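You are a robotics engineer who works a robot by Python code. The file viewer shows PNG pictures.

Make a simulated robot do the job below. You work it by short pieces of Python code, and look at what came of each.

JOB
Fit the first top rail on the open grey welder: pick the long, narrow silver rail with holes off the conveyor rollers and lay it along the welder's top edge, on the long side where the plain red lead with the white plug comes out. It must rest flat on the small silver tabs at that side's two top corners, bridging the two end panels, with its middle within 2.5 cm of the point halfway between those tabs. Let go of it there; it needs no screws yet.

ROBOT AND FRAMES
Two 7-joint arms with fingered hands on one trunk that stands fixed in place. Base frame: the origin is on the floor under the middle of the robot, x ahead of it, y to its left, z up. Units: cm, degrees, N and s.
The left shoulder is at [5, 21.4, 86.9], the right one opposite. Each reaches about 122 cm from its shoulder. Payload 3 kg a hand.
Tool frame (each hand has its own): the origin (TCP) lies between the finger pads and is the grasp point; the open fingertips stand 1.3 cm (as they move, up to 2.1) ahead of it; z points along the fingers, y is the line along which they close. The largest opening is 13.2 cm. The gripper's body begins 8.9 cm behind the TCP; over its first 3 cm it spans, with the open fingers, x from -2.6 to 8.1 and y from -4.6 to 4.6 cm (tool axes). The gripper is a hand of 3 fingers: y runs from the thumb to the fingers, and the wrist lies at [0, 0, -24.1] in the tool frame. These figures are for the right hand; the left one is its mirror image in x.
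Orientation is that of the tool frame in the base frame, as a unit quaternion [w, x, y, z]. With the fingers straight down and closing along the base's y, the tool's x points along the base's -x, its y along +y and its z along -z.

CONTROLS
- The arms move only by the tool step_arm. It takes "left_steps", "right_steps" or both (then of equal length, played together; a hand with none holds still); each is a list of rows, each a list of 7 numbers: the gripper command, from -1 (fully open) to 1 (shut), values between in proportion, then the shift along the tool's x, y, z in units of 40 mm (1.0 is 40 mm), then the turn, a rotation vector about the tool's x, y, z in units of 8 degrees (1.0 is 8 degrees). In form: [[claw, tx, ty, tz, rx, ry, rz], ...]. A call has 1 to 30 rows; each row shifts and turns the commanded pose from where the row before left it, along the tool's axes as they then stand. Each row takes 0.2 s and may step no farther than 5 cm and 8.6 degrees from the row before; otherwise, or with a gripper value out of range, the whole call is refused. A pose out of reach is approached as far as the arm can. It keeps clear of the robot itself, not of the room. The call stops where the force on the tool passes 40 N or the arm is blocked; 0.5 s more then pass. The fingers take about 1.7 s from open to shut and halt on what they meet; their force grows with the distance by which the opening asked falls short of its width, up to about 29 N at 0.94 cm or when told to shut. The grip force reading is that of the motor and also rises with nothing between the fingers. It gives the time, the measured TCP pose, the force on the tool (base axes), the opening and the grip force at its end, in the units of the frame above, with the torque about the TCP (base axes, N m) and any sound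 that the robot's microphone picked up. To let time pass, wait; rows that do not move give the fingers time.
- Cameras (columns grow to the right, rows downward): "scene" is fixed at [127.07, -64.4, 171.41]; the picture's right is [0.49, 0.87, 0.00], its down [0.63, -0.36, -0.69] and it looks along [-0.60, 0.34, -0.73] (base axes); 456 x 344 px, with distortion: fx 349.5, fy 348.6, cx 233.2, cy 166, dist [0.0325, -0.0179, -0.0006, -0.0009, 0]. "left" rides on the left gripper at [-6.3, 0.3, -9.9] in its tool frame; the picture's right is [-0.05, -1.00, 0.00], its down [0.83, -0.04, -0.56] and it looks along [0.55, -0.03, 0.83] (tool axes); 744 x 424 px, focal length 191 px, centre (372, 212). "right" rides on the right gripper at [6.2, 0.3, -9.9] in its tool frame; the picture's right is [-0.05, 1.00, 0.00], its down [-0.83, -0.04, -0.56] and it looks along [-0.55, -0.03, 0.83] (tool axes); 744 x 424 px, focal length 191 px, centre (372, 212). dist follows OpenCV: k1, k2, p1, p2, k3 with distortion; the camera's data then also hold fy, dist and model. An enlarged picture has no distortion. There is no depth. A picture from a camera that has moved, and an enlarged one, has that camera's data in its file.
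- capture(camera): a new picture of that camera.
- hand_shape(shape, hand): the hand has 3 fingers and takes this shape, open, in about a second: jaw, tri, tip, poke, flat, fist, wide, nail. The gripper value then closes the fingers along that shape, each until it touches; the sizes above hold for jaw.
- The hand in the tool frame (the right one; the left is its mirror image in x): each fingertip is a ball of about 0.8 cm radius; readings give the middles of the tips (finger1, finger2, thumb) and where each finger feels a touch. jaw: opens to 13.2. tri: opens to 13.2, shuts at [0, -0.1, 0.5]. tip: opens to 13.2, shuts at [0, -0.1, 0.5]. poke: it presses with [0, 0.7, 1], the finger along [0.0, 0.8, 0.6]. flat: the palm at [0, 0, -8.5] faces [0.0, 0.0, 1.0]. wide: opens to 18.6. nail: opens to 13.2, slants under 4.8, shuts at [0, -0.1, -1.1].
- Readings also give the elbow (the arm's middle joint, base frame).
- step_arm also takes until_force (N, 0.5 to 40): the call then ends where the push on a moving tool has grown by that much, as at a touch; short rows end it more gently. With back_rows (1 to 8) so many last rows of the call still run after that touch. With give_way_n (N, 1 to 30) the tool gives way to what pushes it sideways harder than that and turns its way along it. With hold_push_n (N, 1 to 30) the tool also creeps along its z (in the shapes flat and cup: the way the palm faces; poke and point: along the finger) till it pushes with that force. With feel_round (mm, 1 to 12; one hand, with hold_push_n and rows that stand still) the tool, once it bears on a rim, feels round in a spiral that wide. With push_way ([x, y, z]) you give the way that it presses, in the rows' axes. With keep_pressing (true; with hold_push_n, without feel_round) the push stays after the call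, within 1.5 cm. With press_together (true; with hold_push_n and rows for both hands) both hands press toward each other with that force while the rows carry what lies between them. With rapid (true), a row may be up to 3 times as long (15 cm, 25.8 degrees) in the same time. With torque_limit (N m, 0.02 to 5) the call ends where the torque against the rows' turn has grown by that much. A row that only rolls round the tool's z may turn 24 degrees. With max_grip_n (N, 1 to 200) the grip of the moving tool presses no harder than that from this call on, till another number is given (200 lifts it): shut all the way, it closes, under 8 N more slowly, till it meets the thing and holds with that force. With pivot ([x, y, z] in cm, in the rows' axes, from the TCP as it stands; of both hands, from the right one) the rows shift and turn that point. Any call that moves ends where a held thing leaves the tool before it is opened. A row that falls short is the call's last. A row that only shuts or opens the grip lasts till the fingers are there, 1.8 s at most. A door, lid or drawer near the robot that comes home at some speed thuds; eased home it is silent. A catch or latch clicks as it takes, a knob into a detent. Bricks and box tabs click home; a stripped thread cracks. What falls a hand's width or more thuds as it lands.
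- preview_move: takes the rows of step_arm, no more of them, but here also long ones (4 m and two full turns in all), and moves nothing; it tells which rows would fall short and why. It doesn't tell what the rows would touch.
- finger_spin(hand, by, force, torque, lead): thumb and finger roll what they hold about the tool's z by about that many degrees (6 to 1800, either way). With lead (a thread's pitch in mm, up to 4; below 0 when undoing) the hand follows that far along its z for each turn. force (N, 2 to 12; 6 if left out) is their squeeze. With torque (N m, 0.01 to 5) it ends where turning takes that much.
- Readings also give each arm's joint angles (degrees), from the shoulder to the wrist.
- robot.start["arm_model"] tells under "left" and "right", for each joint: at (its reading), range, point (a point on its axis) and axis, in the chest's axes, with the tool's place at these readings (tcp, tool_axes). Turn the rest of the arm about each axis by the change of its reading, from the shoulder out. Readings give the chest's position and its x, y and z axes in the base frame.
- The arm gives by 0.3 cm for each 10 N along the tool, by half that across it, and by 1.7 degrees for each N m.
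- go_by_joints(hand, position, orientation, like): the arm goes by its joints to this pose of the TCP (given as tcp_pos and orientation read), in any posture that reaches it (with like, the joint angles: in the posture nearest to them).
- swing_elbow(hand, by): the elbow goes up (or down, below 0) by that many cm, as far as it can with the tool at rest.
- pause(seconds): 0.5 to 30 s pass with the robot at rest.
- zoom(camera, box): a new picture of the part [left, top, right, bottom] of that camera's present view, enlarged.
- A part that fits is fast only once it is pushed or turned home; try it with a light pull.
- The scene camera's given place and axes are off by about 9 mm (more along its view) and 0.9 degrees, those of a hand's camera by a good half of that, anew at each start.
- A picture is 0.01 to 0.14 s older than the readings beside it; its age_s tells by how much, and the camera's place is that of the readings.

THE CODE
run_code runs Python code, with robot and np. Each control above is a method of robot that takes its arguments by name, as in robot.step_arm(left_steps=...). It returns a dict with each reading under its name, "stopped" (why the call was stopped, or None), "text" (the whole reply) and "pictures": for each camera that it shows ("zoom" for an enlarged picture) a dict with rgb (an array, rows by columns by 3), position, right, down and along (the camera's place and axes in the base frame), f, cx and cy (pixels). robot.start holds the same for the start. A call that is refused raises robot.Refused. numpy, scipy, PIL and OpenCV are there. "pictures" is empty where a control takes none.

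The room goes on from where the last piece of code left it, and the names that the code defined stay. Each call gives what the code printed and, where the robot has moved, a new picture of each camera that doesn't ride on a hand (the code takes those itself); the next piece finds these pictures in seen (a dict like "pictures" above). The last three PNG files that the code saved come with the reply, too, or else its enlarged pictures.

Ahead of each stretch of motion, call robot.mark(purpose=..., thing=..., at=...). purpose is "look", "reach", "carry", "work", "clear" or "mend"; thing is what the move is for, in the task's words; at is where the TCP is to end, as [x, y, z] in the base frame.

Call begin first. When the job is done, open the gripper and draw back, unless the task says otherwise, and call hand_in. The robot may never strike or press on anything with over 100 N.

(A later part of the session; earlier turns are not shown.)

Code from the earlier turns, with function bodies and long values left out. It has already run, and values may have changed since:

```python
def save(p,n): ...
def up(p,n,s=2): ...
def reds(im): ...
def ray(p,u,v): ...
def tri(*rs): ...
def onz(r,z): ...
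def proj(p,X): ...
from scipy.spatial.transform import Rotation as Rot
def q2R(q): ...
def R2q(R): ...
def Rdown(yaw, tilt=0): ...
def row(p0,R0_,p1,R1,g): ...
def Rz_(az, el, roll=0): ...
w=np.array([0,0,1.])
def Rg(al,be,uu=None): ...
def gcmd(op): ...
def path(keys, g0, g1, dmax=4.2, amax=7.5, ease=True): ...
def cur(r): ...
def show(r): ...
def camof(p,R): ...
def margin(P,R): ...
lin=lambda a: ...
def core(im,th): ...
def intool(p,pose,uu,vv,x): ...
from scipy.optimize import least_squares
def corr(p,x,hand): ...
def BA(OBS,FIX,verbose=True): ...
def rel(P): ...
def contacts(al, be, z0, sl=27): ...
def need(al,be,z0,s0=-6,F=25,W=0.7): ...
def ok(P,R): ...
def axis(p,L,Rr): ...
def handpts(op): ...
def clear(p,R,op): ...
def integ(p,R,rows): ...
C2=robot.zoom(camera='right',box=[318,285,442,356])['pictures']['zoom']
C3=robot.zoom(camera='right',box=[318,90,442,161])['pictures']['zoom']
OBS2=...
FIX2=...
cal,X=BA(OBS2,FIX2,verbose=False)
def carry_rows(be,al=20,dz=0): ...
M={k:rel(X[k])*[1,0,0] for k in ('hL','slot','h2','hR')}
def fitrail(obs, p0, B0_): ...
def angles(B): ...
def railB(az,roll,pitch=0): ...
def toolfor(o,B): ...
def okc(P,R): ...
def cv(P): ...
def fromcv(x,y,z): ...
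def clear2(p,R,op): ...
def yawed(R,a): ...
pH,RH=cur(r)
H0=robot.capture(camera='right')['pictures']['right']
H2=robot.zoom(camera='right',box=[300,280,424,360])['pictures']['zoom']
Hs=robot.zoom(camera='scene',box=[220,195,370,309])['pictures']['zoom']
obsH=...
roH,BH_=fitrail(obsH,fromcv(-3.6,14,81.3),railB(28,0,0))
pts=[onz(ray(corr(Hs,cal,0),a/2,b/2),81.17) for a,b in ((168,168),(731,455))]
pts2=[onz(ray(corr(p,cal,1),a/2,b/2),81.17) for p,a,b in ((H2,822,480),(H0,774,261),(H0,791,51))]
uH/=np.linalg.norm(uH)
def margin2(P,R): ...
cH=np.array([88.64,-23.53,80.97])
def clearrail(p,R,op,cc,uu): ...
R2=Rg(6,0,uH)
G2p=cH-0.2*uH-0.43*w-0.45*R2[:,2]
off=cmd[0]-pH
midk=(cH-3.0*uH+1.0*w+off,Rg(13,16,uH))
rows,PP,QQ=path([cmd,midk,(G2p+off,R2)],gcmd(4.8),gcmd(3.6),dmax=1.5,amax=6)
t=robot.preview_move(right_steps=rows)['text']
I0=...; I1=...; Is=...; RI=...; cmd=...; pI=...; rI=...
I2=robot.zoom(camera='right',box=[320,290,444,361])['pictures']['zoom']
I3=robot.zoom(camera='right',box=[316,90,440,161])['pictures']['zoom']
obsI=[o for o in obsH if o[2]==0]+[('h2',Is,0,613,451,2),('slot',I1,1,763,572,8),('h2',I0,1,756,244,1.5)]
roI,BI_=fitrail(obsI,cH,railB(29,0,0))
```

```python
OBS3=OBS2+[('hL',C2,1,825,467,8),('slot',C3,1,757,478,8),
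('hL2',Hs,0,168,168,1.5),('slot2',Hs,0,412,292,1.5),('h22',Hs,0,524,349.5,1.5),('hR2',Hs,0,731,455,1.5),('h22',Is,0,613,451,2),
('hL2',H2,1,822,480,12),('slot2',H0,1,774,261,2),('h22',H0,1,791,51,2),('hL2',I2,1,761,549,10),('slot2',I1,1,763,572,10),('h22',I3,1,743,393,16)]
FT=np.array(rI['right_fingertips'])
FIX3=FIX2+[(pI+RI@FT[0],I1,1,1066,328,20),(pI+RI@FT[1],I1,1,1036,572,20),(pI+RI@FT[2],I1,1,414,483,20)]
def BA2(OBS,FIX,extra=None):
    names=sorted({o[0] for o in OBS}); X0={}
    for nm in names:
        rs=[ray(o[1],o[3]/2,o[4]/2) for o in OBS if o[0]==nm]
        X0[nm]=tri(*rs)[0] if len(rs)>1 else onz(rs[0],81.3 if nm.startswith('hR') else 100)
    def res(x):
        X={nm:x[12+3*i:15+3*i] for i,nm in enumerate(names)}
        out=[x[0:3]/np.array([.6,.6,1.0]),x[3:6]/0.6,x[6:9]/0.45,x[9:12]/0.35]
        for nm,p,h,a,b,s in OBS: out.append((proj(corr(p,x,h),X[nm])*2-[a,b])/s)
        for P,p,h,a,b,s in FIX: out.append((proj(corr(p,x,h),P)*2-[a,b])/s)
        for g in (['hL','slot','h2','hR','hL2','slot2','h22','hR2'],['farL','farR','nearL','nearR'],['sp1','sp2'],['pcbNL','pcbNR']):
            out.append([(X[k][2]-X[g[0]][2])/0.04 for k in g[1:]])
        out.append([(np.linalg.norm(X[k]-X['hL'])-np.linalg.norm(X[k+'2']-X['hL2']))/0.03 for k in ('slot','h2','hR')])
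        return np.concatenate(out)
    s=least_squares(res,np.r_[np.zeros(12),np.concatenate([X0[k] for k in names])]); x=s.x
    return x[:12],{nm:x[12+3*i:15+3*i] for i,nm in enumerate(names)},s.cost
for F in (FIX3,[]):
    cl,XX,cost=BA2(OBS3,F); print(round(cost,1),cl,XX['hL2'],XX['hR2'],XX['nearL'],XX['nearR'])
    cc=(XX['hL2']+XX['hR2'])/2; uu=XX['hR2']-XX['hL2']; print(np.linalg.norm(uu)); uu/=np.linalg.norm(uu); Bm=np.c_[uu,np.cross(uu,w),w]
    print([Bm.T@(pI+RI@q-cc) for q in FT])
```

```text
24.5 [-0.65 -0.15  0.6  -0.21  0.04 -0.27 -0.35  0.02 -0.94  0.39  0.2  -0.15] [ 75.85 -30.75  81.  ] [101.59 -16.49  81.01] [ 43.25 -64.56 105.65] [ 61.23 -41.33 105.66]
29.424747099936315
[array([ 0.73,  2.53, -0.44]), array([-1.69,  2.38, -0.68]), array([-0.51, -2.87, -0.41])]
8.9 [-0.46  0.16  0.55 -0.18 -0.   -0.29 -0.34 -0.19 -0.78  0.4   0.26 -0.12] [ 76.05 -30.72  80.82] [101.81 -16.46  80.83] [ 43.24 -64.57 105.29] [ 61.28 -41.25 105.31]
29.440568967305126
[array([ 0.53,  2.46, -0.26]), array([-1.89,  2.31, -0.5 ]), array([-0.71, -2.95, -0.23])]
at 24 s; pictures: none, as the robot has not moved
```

```python
cal,X,_=BA2(OBS3,FIX3)
rows=[[gcmd(2.9),0.3/4,0.18/4,0.0,0,0,0],[gcmd(2.3),0,0,0,0,0,0],[gcmd(1.9),0,0,0,0,0,0],[1,0,0,0,0,0,0]]
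r=robot.step_arm(right_steps=rows,max_grip_n=12); show(r); cmd=integ(*cmd,rows)
pJ,RJ=cur(r)
J0=robot.capture(camera='right')['pictures']['right']; up(J0,'J0.png')
J2=robot.zoom(camera='right',box=[320,290,444,361])['pictures']['zoom']; up(J2,'J2.png',2)
Js=robot.zoom(camera='scene',box=[220,195,370,309])['pictures']['zoom']; up(Js,'Js.png')
```

```text
stopped None
time_s 25.1
right_tcp_pos [88.17, -23.72, 80.97]
right_orientation [-0.014, 0.966, 0.252, 0.051]
right_ft_force [-0.7, 0.6, -0.3]
right_moment [-0.01, -0.03, 0.01]
right_opening 3.19
right_grasp_force 1.7
right_shape jaw
right_fingertips [[1.16, 2.27, 0.46], [-1.22, 2.31, 0.59], [-0.02, -2.44, 0.37]]
right_joint angles [2.6, 31.0, 0.3, -5.9, 3.3, 35.2, 58.6]
right_elbow [60.4, -24.39, 107.79]
right hand out of reach, approached as far as the arm can row 1 (row 1: the arm can't take that pose from this posture; short by 0.5 cm and 0.0 degrees)
right joints allow a turn about the tool's z of [110.0, -230.0]
at 25 s; pictures: scene, J0.png, J2.png, Js.png
```

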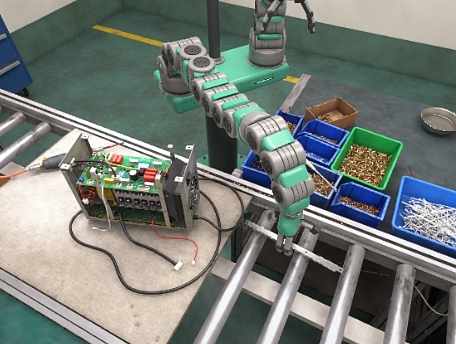

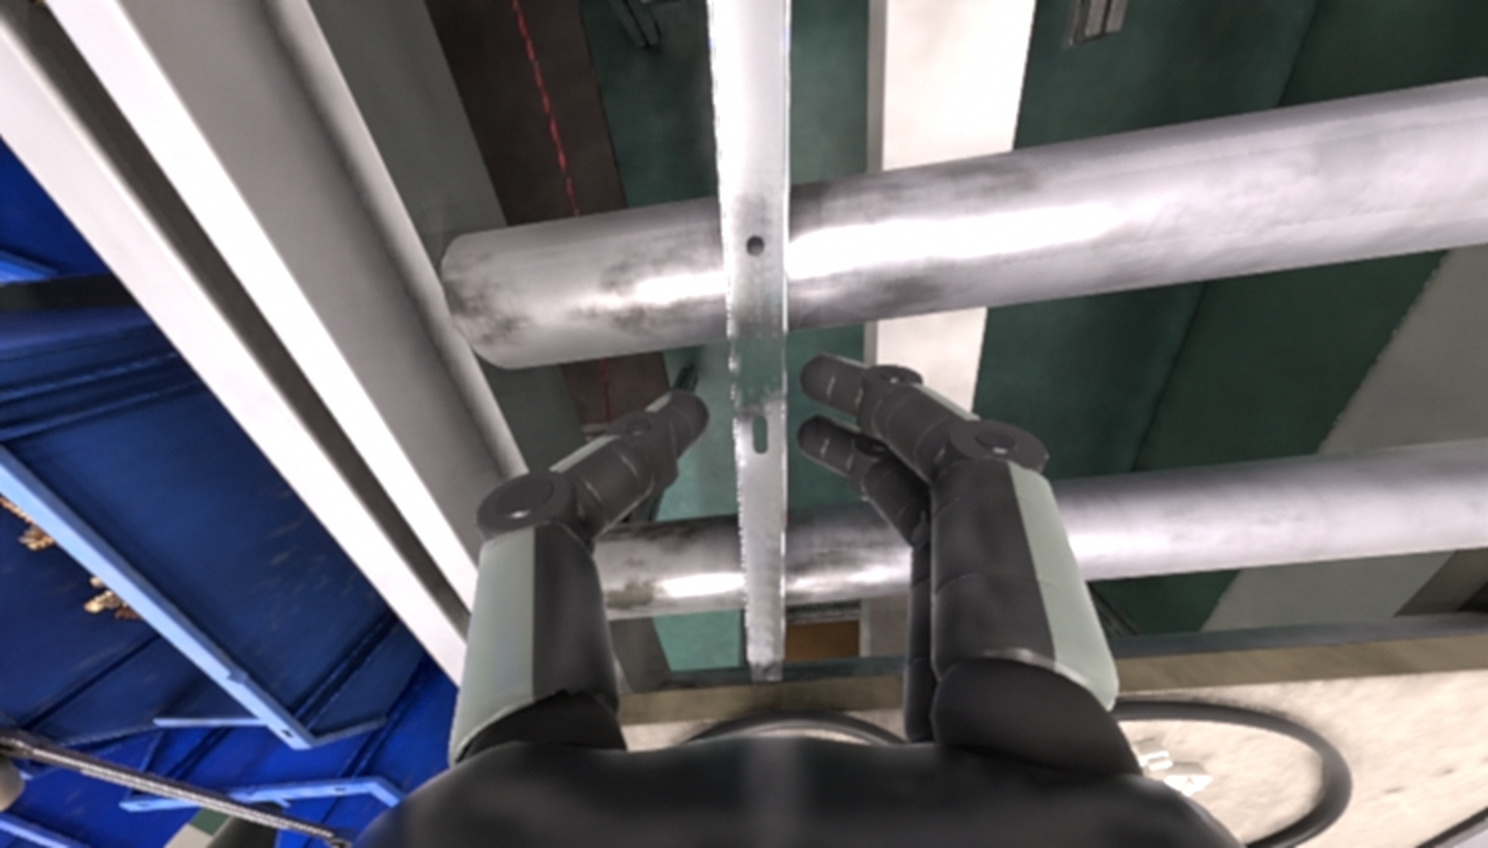

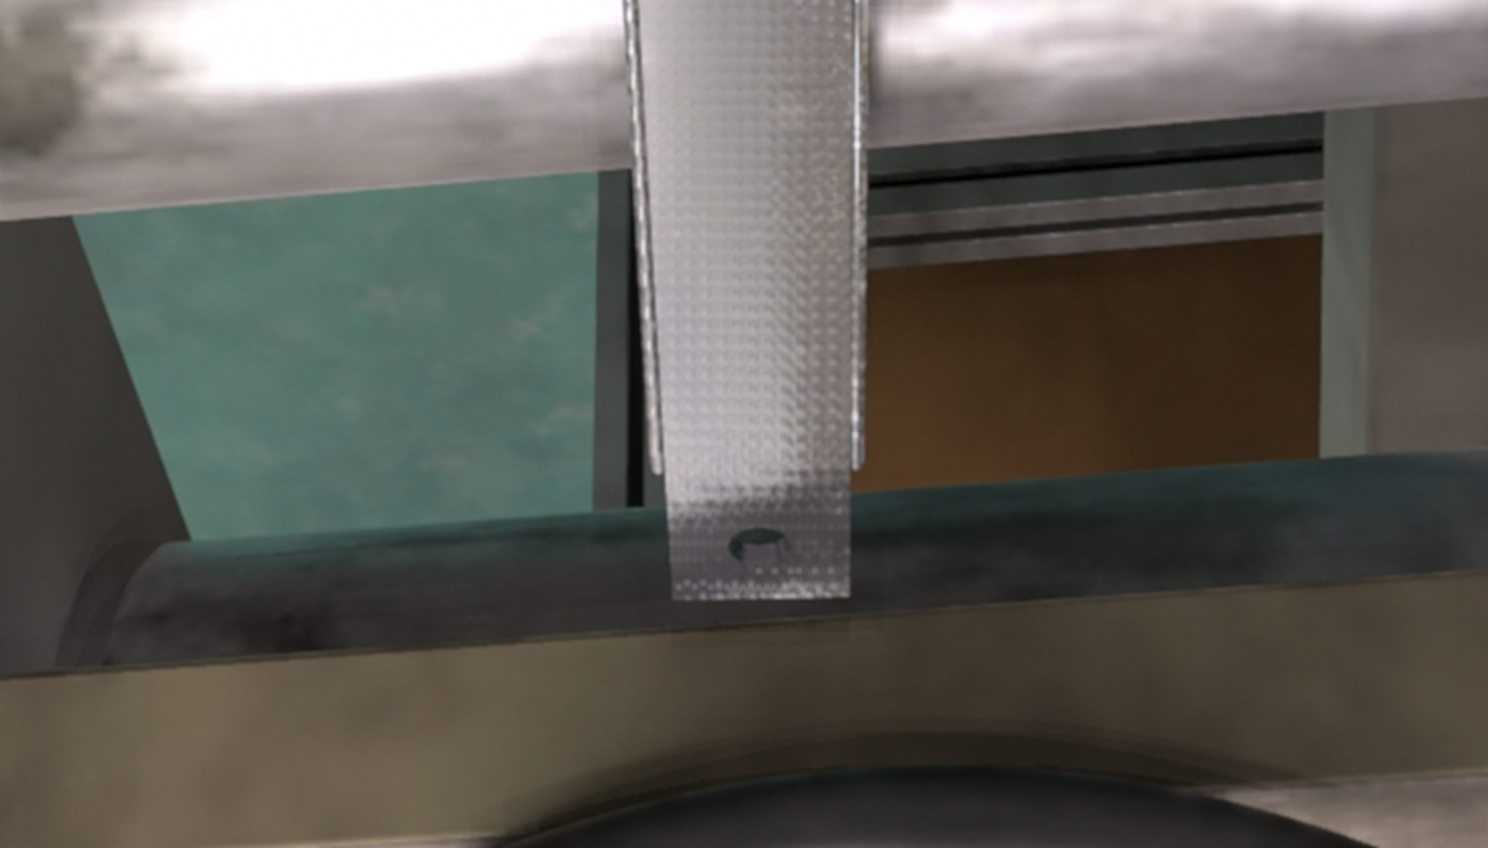

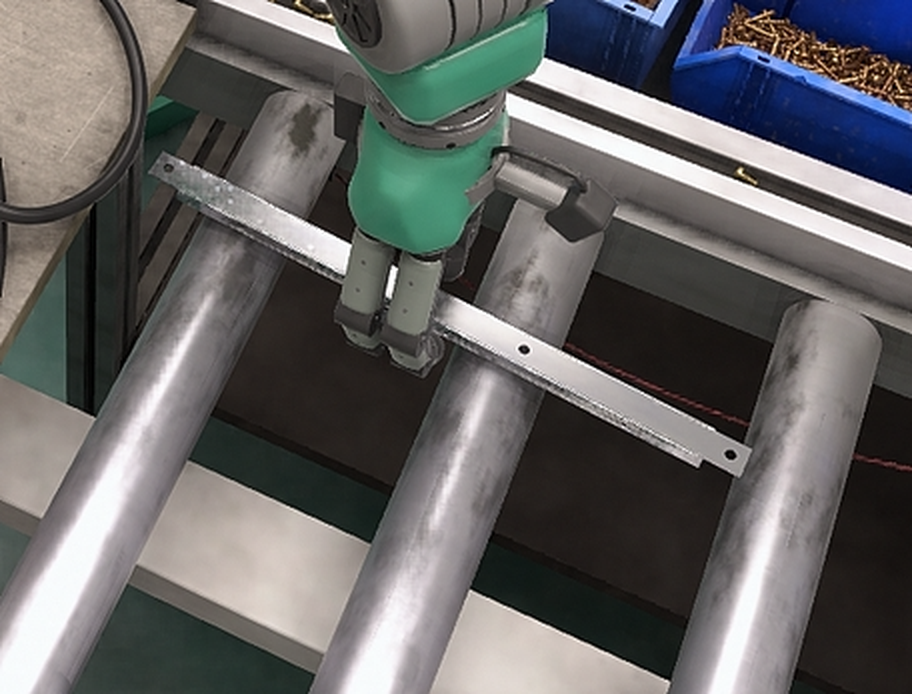

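```python
rows=[[gcmd(2.4),0,0,0,0,0,0],[gcmd(1.9),0,0,0,0,0,0],[1,0,0,0,0,0,0]]
print(robot.preview_move(right_steps=rows)['text'])
r=robot.step_arm(right_steps=rows,max_grip_n=12); show(r)
pJ,RJ=cur(r)
J0=robot.capture(camera='right')['pictures']['right']; up(J0,'J0.png')
J2=robot.zoom(camera='right',box=[320,290,444,361])['pictures']['zoom']; up(J2,'J2.png',2)
Js=robot.zoom(camera='scene',box=[220,195,370,309])['pictures']['zoom']; up(Js,'Js.png')
```

```text
every row is in reach
right fingertips at the last pose, as now bent (base frame): [[90.4, -25.0, 80.6], [88.3, -26.2, 80.4], [87.1, -21.5, 80.6]]
stopped None
time_s 26.6
right_tcp_pos [88.17, -23.72, 80.94]
right_orientation [-0.014, 0.966, 0.252, 0.051]
right_ft_force [-0.2, 0.8, -0.5]
right_mean force [0.07, -0.11, -0.2]
right_moment [0.01, 0.0, 0.02]
right_opening 1.94
right_grasp_force 12.4
right_shape jaw
right_fingertips [[1.33, 1.59, 0.43], [-1.17, 1.54, 0.41], [-0.07, -1.43, 0.21]]
right_touch [[1.19, 0.93, 0.32], [-1.11, 1.03, 0.3], [0.02, -0.79, 0.17]]
right_joint angles [2.6, 31.0, 0.3, -5.9, 3.3, 35.2, 58.6]
right_elbow [60.4, -24.39, 107.79]
right joints allow a turn about the tool's z of [110.0, -230.0]
at 27 s; pictures: scene, J0.png, J2.png, Js.png
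```

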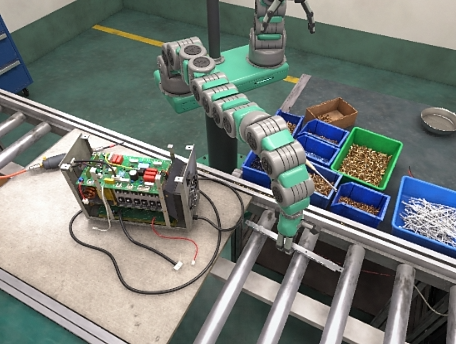

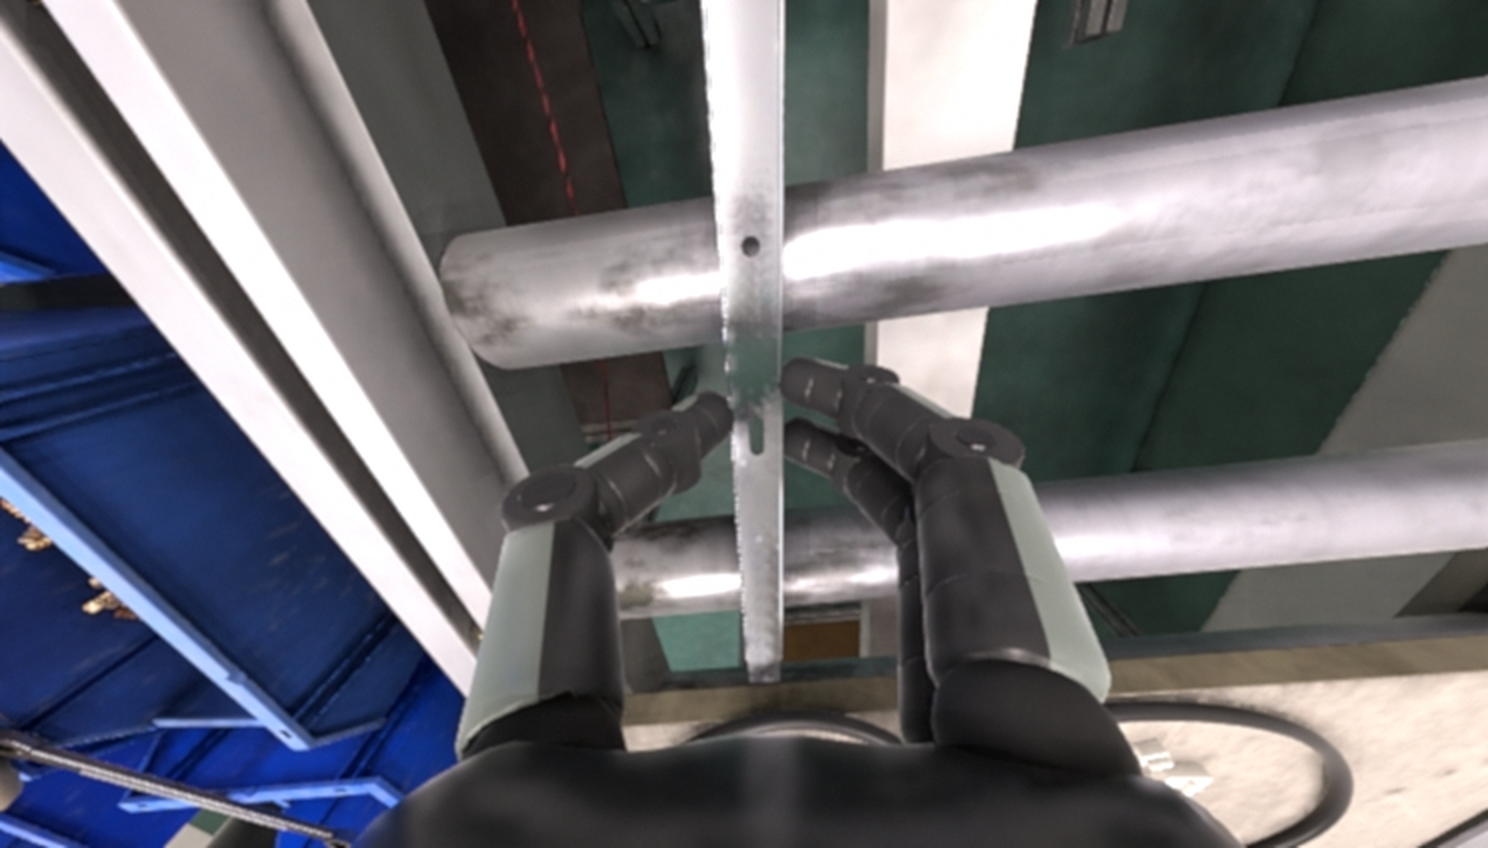

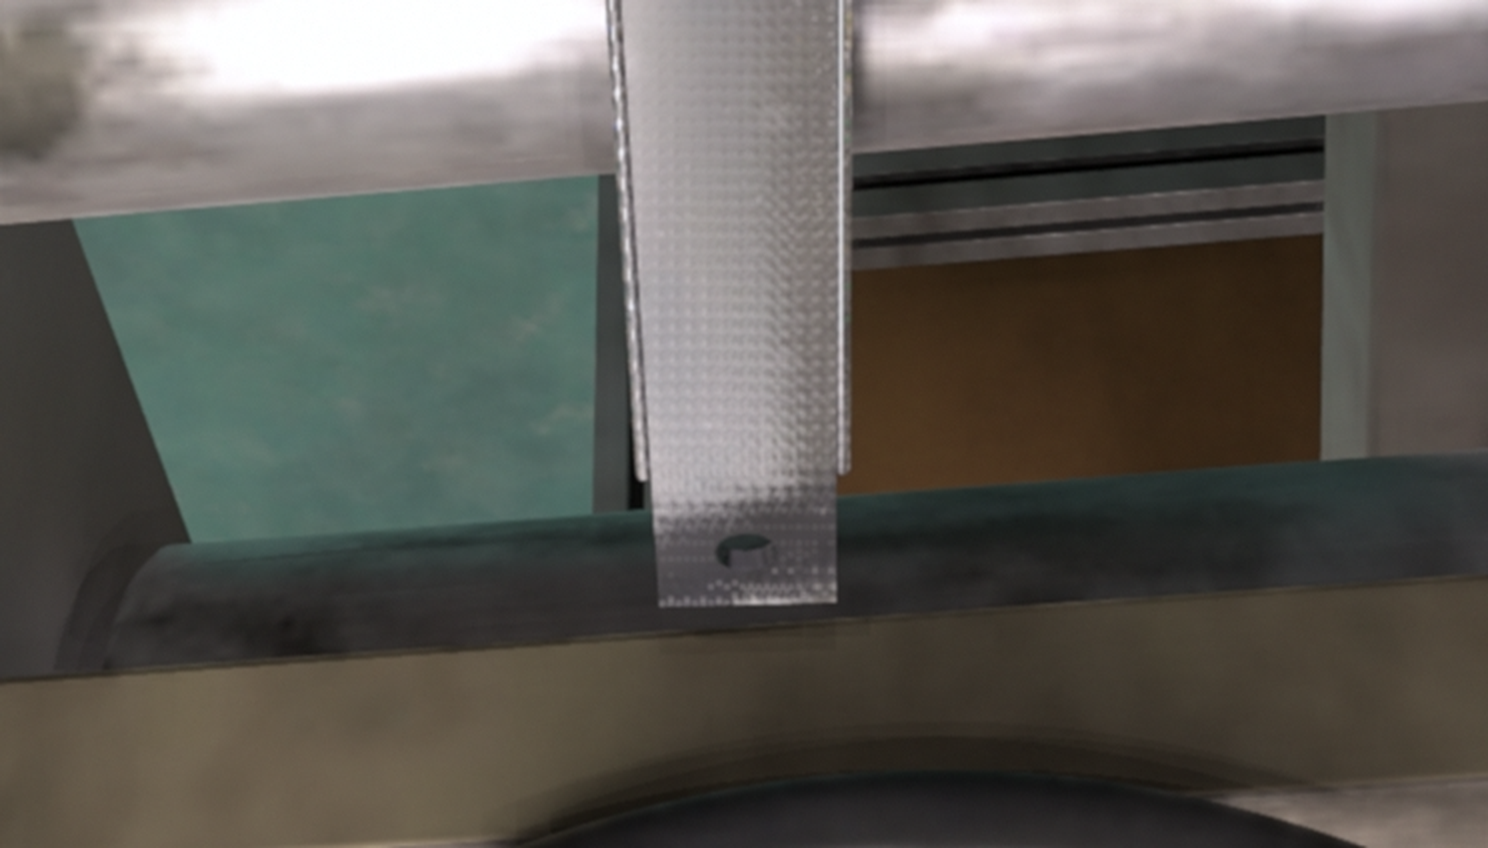

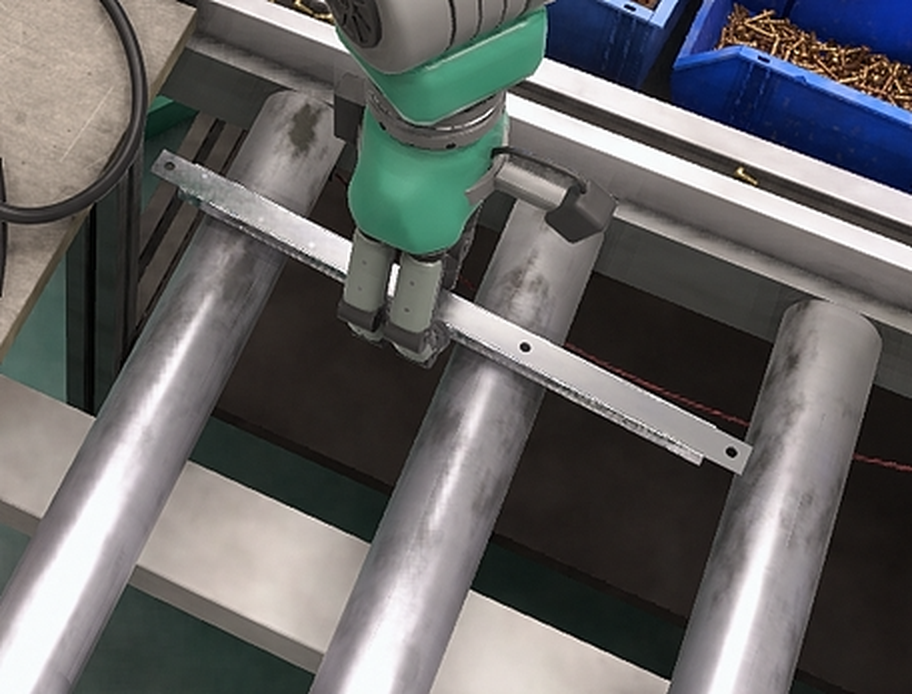

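```python
cmd=(pJ.copy(),RJ.copy())
rows,PP,QQ=path([cmd,(pJ+np.array([-0.25,0,2.0]),RJ),(pJ+np.array([-0.8,0,5.0]),RJ)],1,1,dmax=1.4)
t=robot.preview_move(right_steps=rows)['text']; print(len(rows),t)
if 'every row' in t:
    robot.mark(purpose='carry',thing='the long, narrow silver rail',at=[52.0,-53.2,105.8])
    r=robot.step_arm(right_steps=rows); show(r); cmd=integ(*cmd,rows); print(cmd[0])
    pK,RK=cur(r)
    K0=robot.capture(camera='right')['pictures']['right']; up(K0,'K0.png')
    K2=robot.zoom(camera='right',box=[320,290,444,361])['pictures']['zoom']; up(K2,'K2.png',2)
    Ks=robot.zoom(camera='scene',box=[220,185,370,299])['pictures']['zoom']; up(Ks,'Ks.png')
```

```text
5 every row is in reach
right fingertips at the last pose, as now bent (base frame): [[89.3, -24.4, 85.7], [87.2, -25.6, 85.5], [86.8, -22.4, 85.8]]
stopped None
time_s 28.7
right_tcp_pos [87.4, -23.61, 86.15]
right_orientation [-0.014, 0.966, 0.252, 0.052]
right_ft_force [-0.4, 0.7, -0.7]
right_moment [0.01, 0.02, -0.01]
right_opening 1.7
right_grasp_force 11.9
right_shape jaw
right_fingertips [[1.2, 1.59, 0.52], [-1.2, 1.64, 0.52], [0.0, -1.47, 0.21]]
right_touch [[1.04, 1.0, 0.44], [-1.2, 1.03, 0.48], [-0.02, -0.79, 0.35]]
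right_joint angles [2.7, 29.4, 0.2, -5.6, 3.3, 36.3, 58.8]
right_elbow [59.99, -24.26, 111.55]
right joints allow a turn about the tool's z of [110.0, -230.0]
[ 87.37 -23.72  85.94]
at 29 s; pictures: scene, K0.png, K2.png, Ks.png
```

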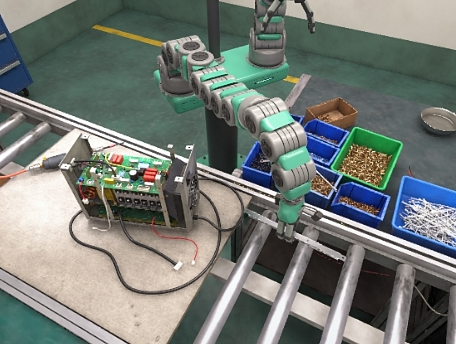

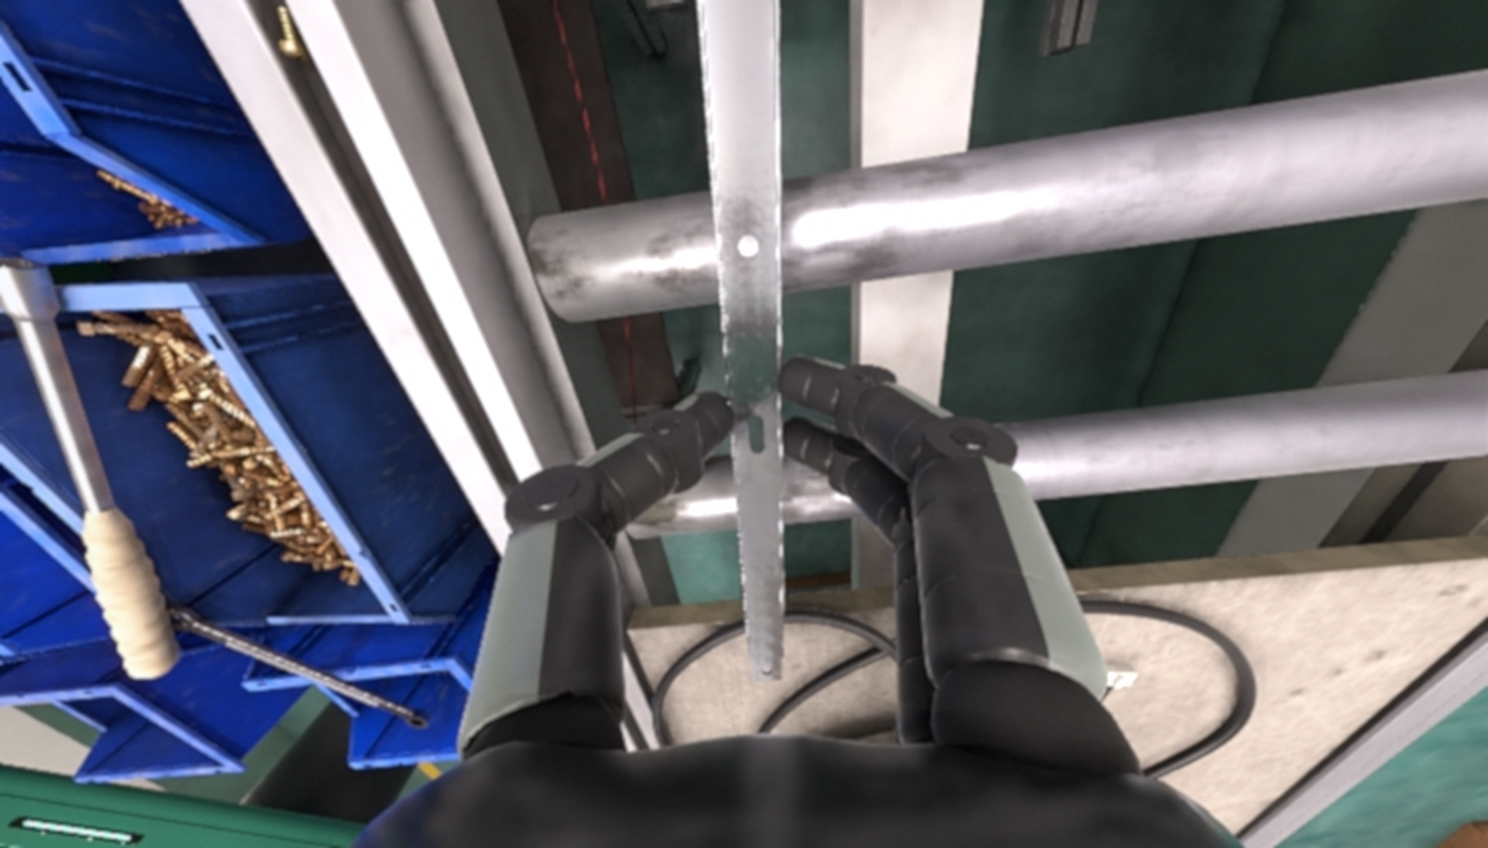

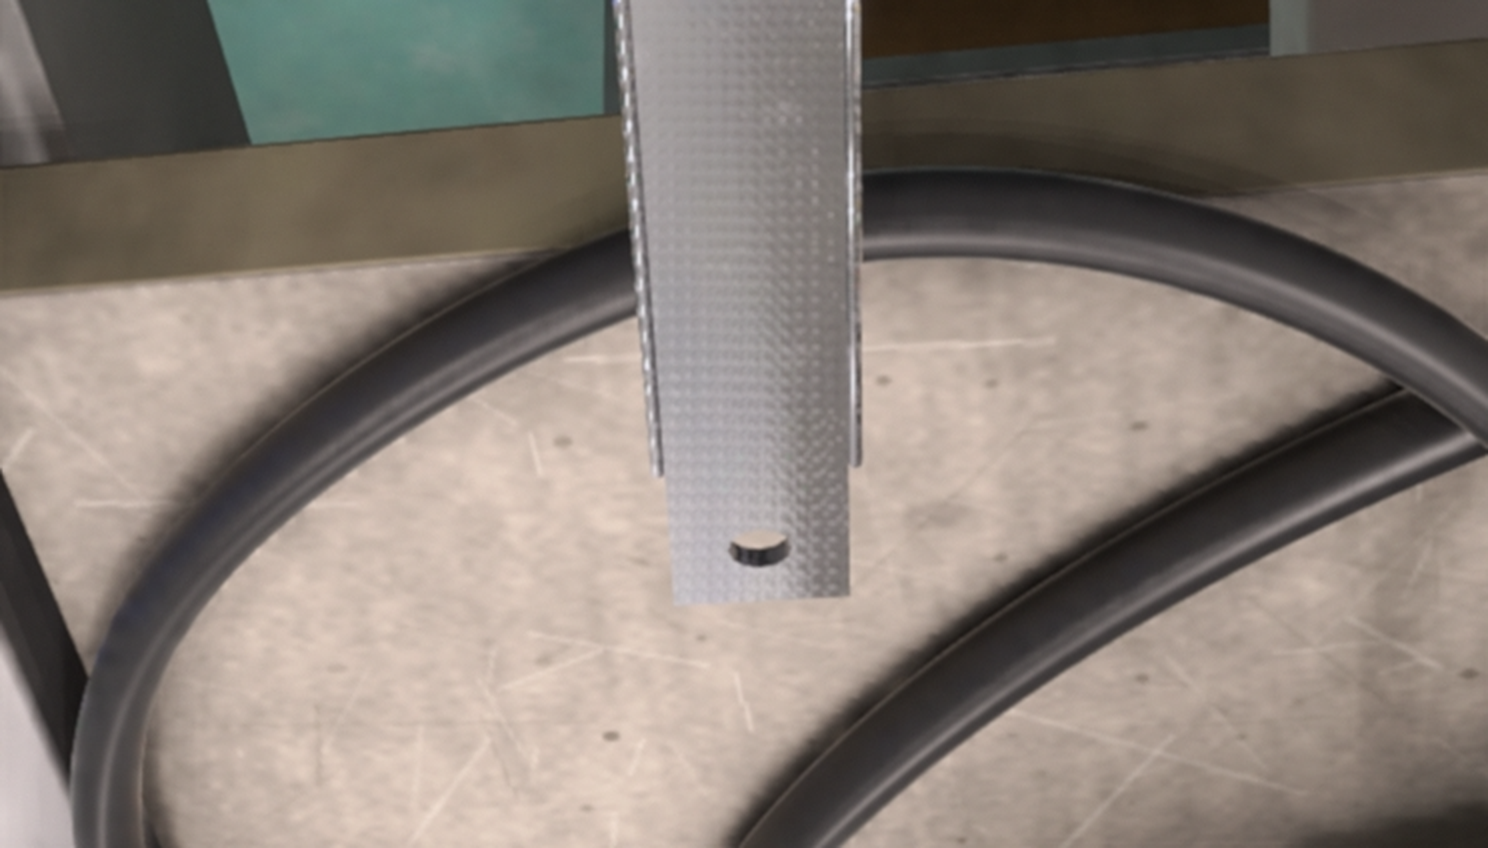

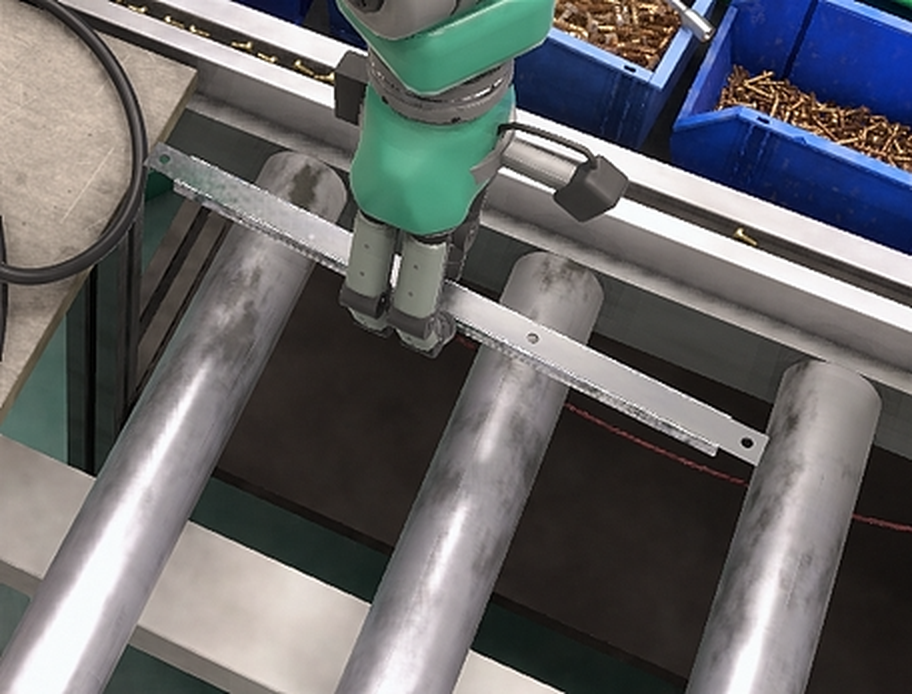

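```python
L=np.linalg.norm(X['hR']-X['hL'])/2; print(L)
cc=(X['hR']+X['hL'])/2; uu=(X['hR']-X['hL'])/(2*L)
for k in ('hL','slot','h2','hR'): M[k]=np.array([(X[k]-cc)@uu,0,0])
M.update(endN=[-L-0.71,-.75,0],endF=[-L-0.71,.75,0],endNR=[L+0.71,-.75,0],endFR=[L+0.71,.75,0])
obsK=[('hL',Ks,0,163,159,2),('h2',Ks,0,532,338,2),('hR',Ks,0,747,442,2),('hL',K2,1,759,549,8),('endN',K2,1,676,605,4),('endF',K2,1,850,596,4),('slot',K0,1,757,433,2),('h2',K0,1,748,246,2)]
roK,BK_=fitrail(obsK,pK,railB(29,0,0)); print(roK,angles(BK_))
inh=(RK.T@(roK-pK),RK.T@BK_); print(inh)
T=(X['nearL']+X['nearR'])/2; uT=X['nearR']-X['nearL']; uT[2]=0; uT/=np.linalg.norm(uT); nT=np.cross(uT,w); azT=np.degrees(np.arctan2(uT[1],uT[0])); print(T,azT)
def wclear(p,R):
    best=99
    for s in np.linspace(-15.4,15.4,31):
        P=p+R@(inh[0]+inh[1]@np.array([s,0,-0.8]))-T; a=np.array([P@uT,P@nT-5.7,P[2]+12]); e=np.maximum(np.abs(a)-[16.2,7,12.6],0); best=min(best,np.linalg.norm(e))
    return round(float(best),1)
cmd=(pK+np.array([0.15,0,0.05]),RK.copy())
keys=[cmd,toolfor([82,-25.5,99],railB(33,2)),toolfor([73,-32.5,111],railB(41,1)),toolfor([61,-44.5,113],railB(49,0)),toolfor(T+3.6*w,railB(azT,0))]
rows,PP,QQ=path(keys,1,1,dmax=3.0,amax=5)
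print(len(rows),[wclear(p,R) for p,R in zip(PP,QQ)]); print(PP.round(1))
print(robot.preview_move(right_steps=rows)['text'])
```

```text
14.711791521390278
cost 2.9 [ 1.2  0.3  0.6  0.5  0.4  0.8  0.3  0.2 -0.2 -0.1  0.4 -0.1 -0.5  1.3
 -0.2  0.7]
[ 87.93 -23.47  86.03] {'az': np.float64(29.615405712590306), 'pitch': np.float64(-0.22617825425038007), 'roll': np.float64(1.221412435418598)}
(array([0.51, 0.13, 0.18]), array([[ 0.99,  0.  ,  0.11],
       [-0.01,  1.  ,  0.02],
       [ 0.11,  0.02, -0.99]]))
[ 52.24 -52.94 105.66] 52.25905966123181
22 [14.8, 14.3, 13.3, 12.3, 11.1, 9.8, 8.3, 6.7, 4.9, 2.8, 2.2, 3.7, 4.9, 5.8, 6.3, 6.4, 6.4, 6.0, 5.4, 4.6, 3.7, 2.7, 2.2]
[[ 87.6 -23.6  86.2]
 [ 87.  -23.7  87.5]
 [ 85.8 -24.   90.2]
 [ 84.6 -24.4  92.8]
 [ 83.3 -24.8  95.4]
 [ 82.1 -25.4  98. ]
 [ 80.7 -26.1 100.5]
 [ 79.4 -27.  102.9]
 [ 77.9 -28.1 105.2]
 [ 76.3 -29.3 107.4]
 [ 74.7 -30.8 109.3]
 [ 72.9 -32.4 110.9]
 [ 70.9 -34.3 112.1]
 [ 69.  -36.2 112.9]
 [ 66.9 -38.3 113.4]
 [ 64.9 -40.4 113.6]
 [ 62.9 -42.5 113.5]
 [ 60.8 -44.5 113.2]
 [ 58.8 -46.5 112.6]
 [ 56.8 -48.5 111.8]
 [ 54.8 -50.4 110.9]
 [ 52.8 -52.3 109.9]
 [ 51.8 -53.3 109.4]]
every row is in reach
right fingertips at the last pose, as now bent (base frame): [[53.8, -53.2, 109.0], [52.3, -55.1, 108.8], [50.7, -52.3, 109.0]]
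at 29 s; pictures: scene
```

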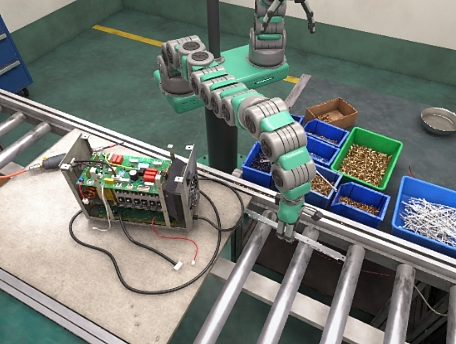

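```python
keys=[cmd,toolfor([83.5,-24.5,100],railB(33,1)),toolfor([75,-30.8,112],railB(41,1)),toolfor([62,-43.5,113.5],railB(49,0)),toolfor(T+3.6*w,railB(azT,0))]
rows,PP,QQ=path(keys,1,1,dmax=3.0,amax=5)
print(len(rows),[wclear(p,R) for p,R in zip(PP,QQ)])
t=robot.preview_move(right_steps=rows)['text']; print(t)
if 'every row' in t:
    robot.mark(purpose='carry',thing='the long, narrow silver rail',at=[float(x) for x in toolfor(T+0.15*w,railB(azT,0))[0]])
    r=robot.step_arm(right_steps=rows); show(r); cmd=integ(*cmd,rows); print(cmd[0])
    pL,RL=cur(r); rL=r; print(np.degrees(Rot.from_matrix(cmd[1].T@RL).as_rotvec()))
    L1=robot.capture(camera='right')['pictures']['right']; up(L1,'L1.png')
    L2=robot.zoom(camera='right',box=[320,285,444,356])['pictures']['zoom']; up(L2,'L2.png',2)
    Ls=robot.zoom(camera='scene',box=[66,95,216,209])['pictures']['zoom']; up(Ls,'Ls.png')
```

```text
23 [14.8, 14.6, 14.0, 13.3, 12.5, 11.6, 10.3, 8.9, 7.2, 5.4, 4.3, 4.7, 5.9, 6.7, 7.1, 7.2, 7.1, 6.7, 6.2, 5.5, 4.6, 3.7, 2.7, 2.2]
every row is in reach
right fingertips at the last pose, as now bent (base frame): [[53.8, -53.3, 109.1], [52.3, -55.1, 108.8], [50.7, -52.4, 109.1]]
stopped None
time_s 33.8
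right_tcp_pos [51.86, -53.3, 109.29]
right_orientation [-0.017, 0.899, 0.435, 0.053]
right_ft_force [0.5, 0.6, -0.7]
right_moment [0.0, 0.0, 0.02]
right_opening 1.64
right_grasp_force 11.7
right_shape jaw
right_fingertips [[1.21, 1.43, 0.52], [-1.2, 1.64, 0.52], [0.0, -1.47, 0.21]]
right_touch [[1.14, 1.08, 0.38], [-1.11, 0.98, 0.52], [0.02, -0.75, 0.35]]
right_joint angles [27.1, 8.2, 7.3, 15.4, -7.2, 30.5, 4.6]
right_elbow [28.74, -42.24, 142.53]
right joints allow a turn about the tool's z of [180.0, -180.0]
[ 51.81 -53.28 109.38]
[ 0.25 -0.1   0.32]
at 34 s; pictures: scene, L1.png, L2.png, Ls.png
```

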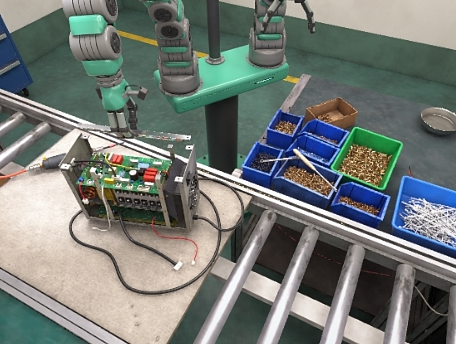

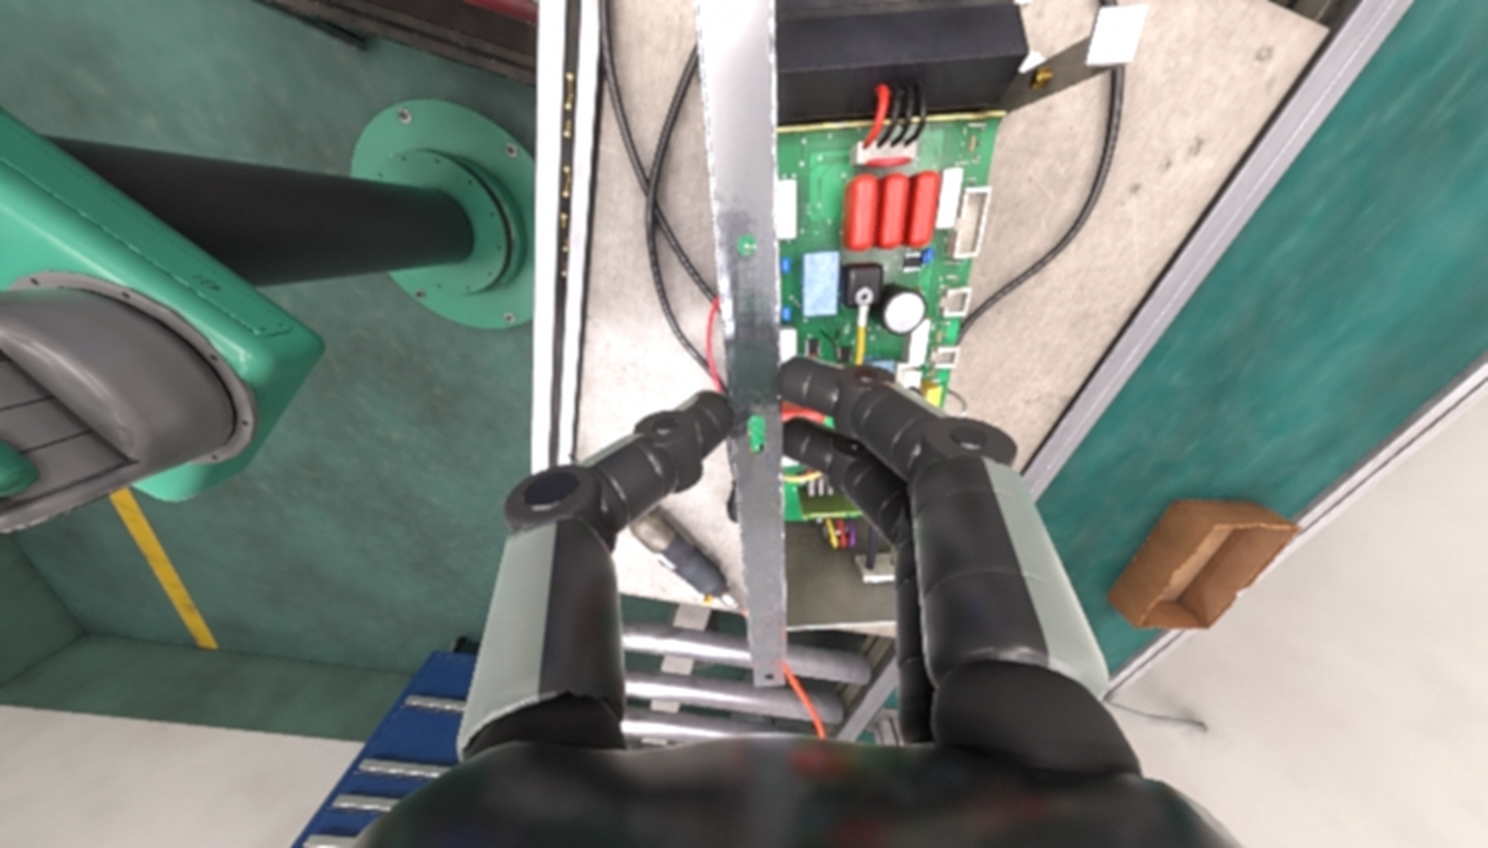

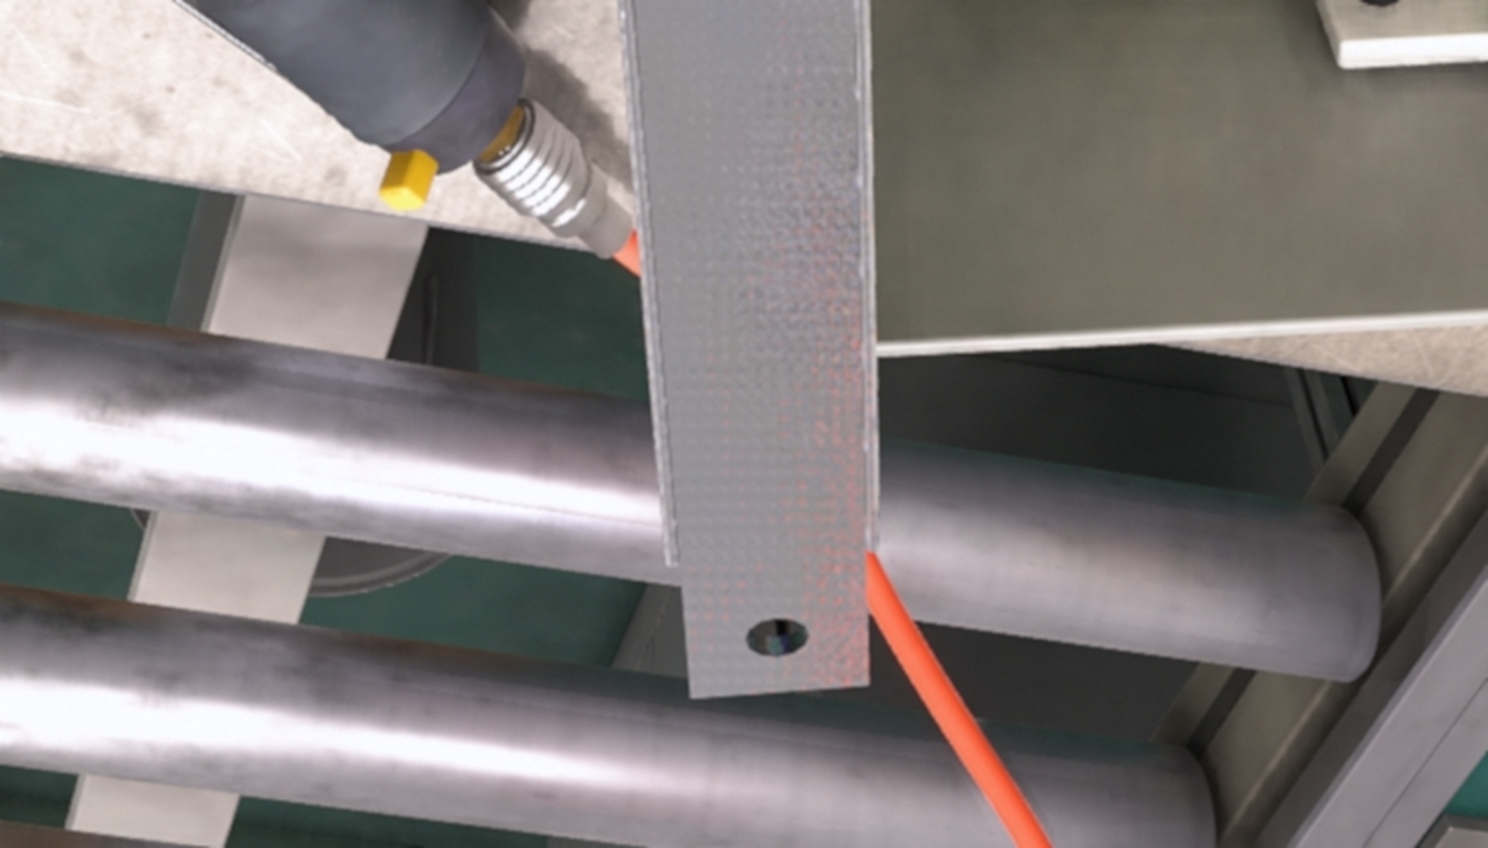

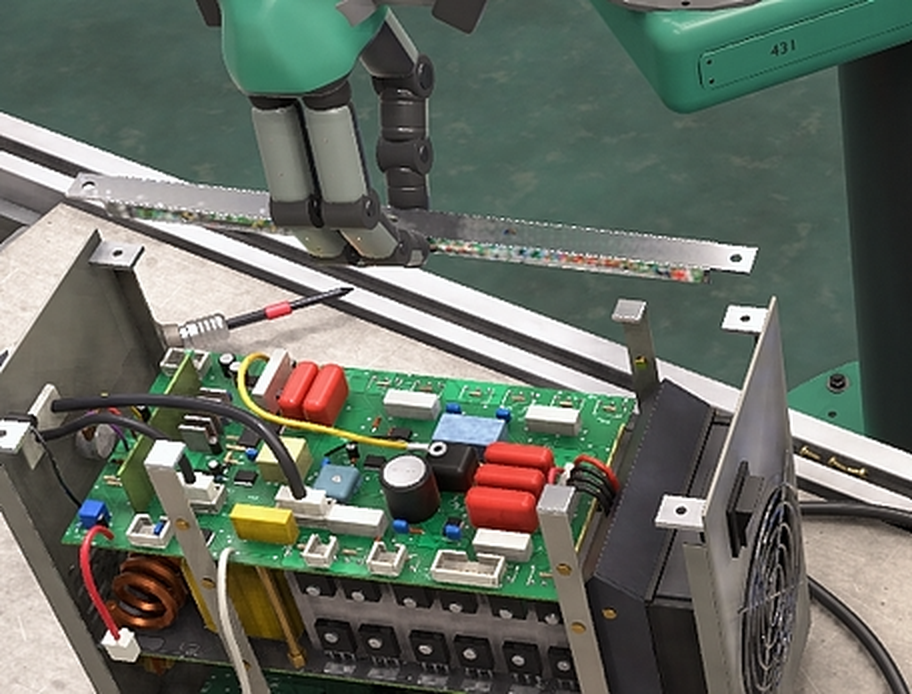

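```python
L3=robot.zoom(camera='right',box=[335,125,475,205])['pictures']['zoom']; up(L3,'L3.png',2)
La=robot.zoom(camera='scene',box=[62,105,138,162])['pictures']['zoom']; up(La,'La.png')
Lb=robot.zoom(camera='scene',box=[135,115,211,172])['pictures']['zoom']; up(Lb,'Lb.png')
```

```text
at 34 s; pictures: L3.png, La.png, Lb.png
```

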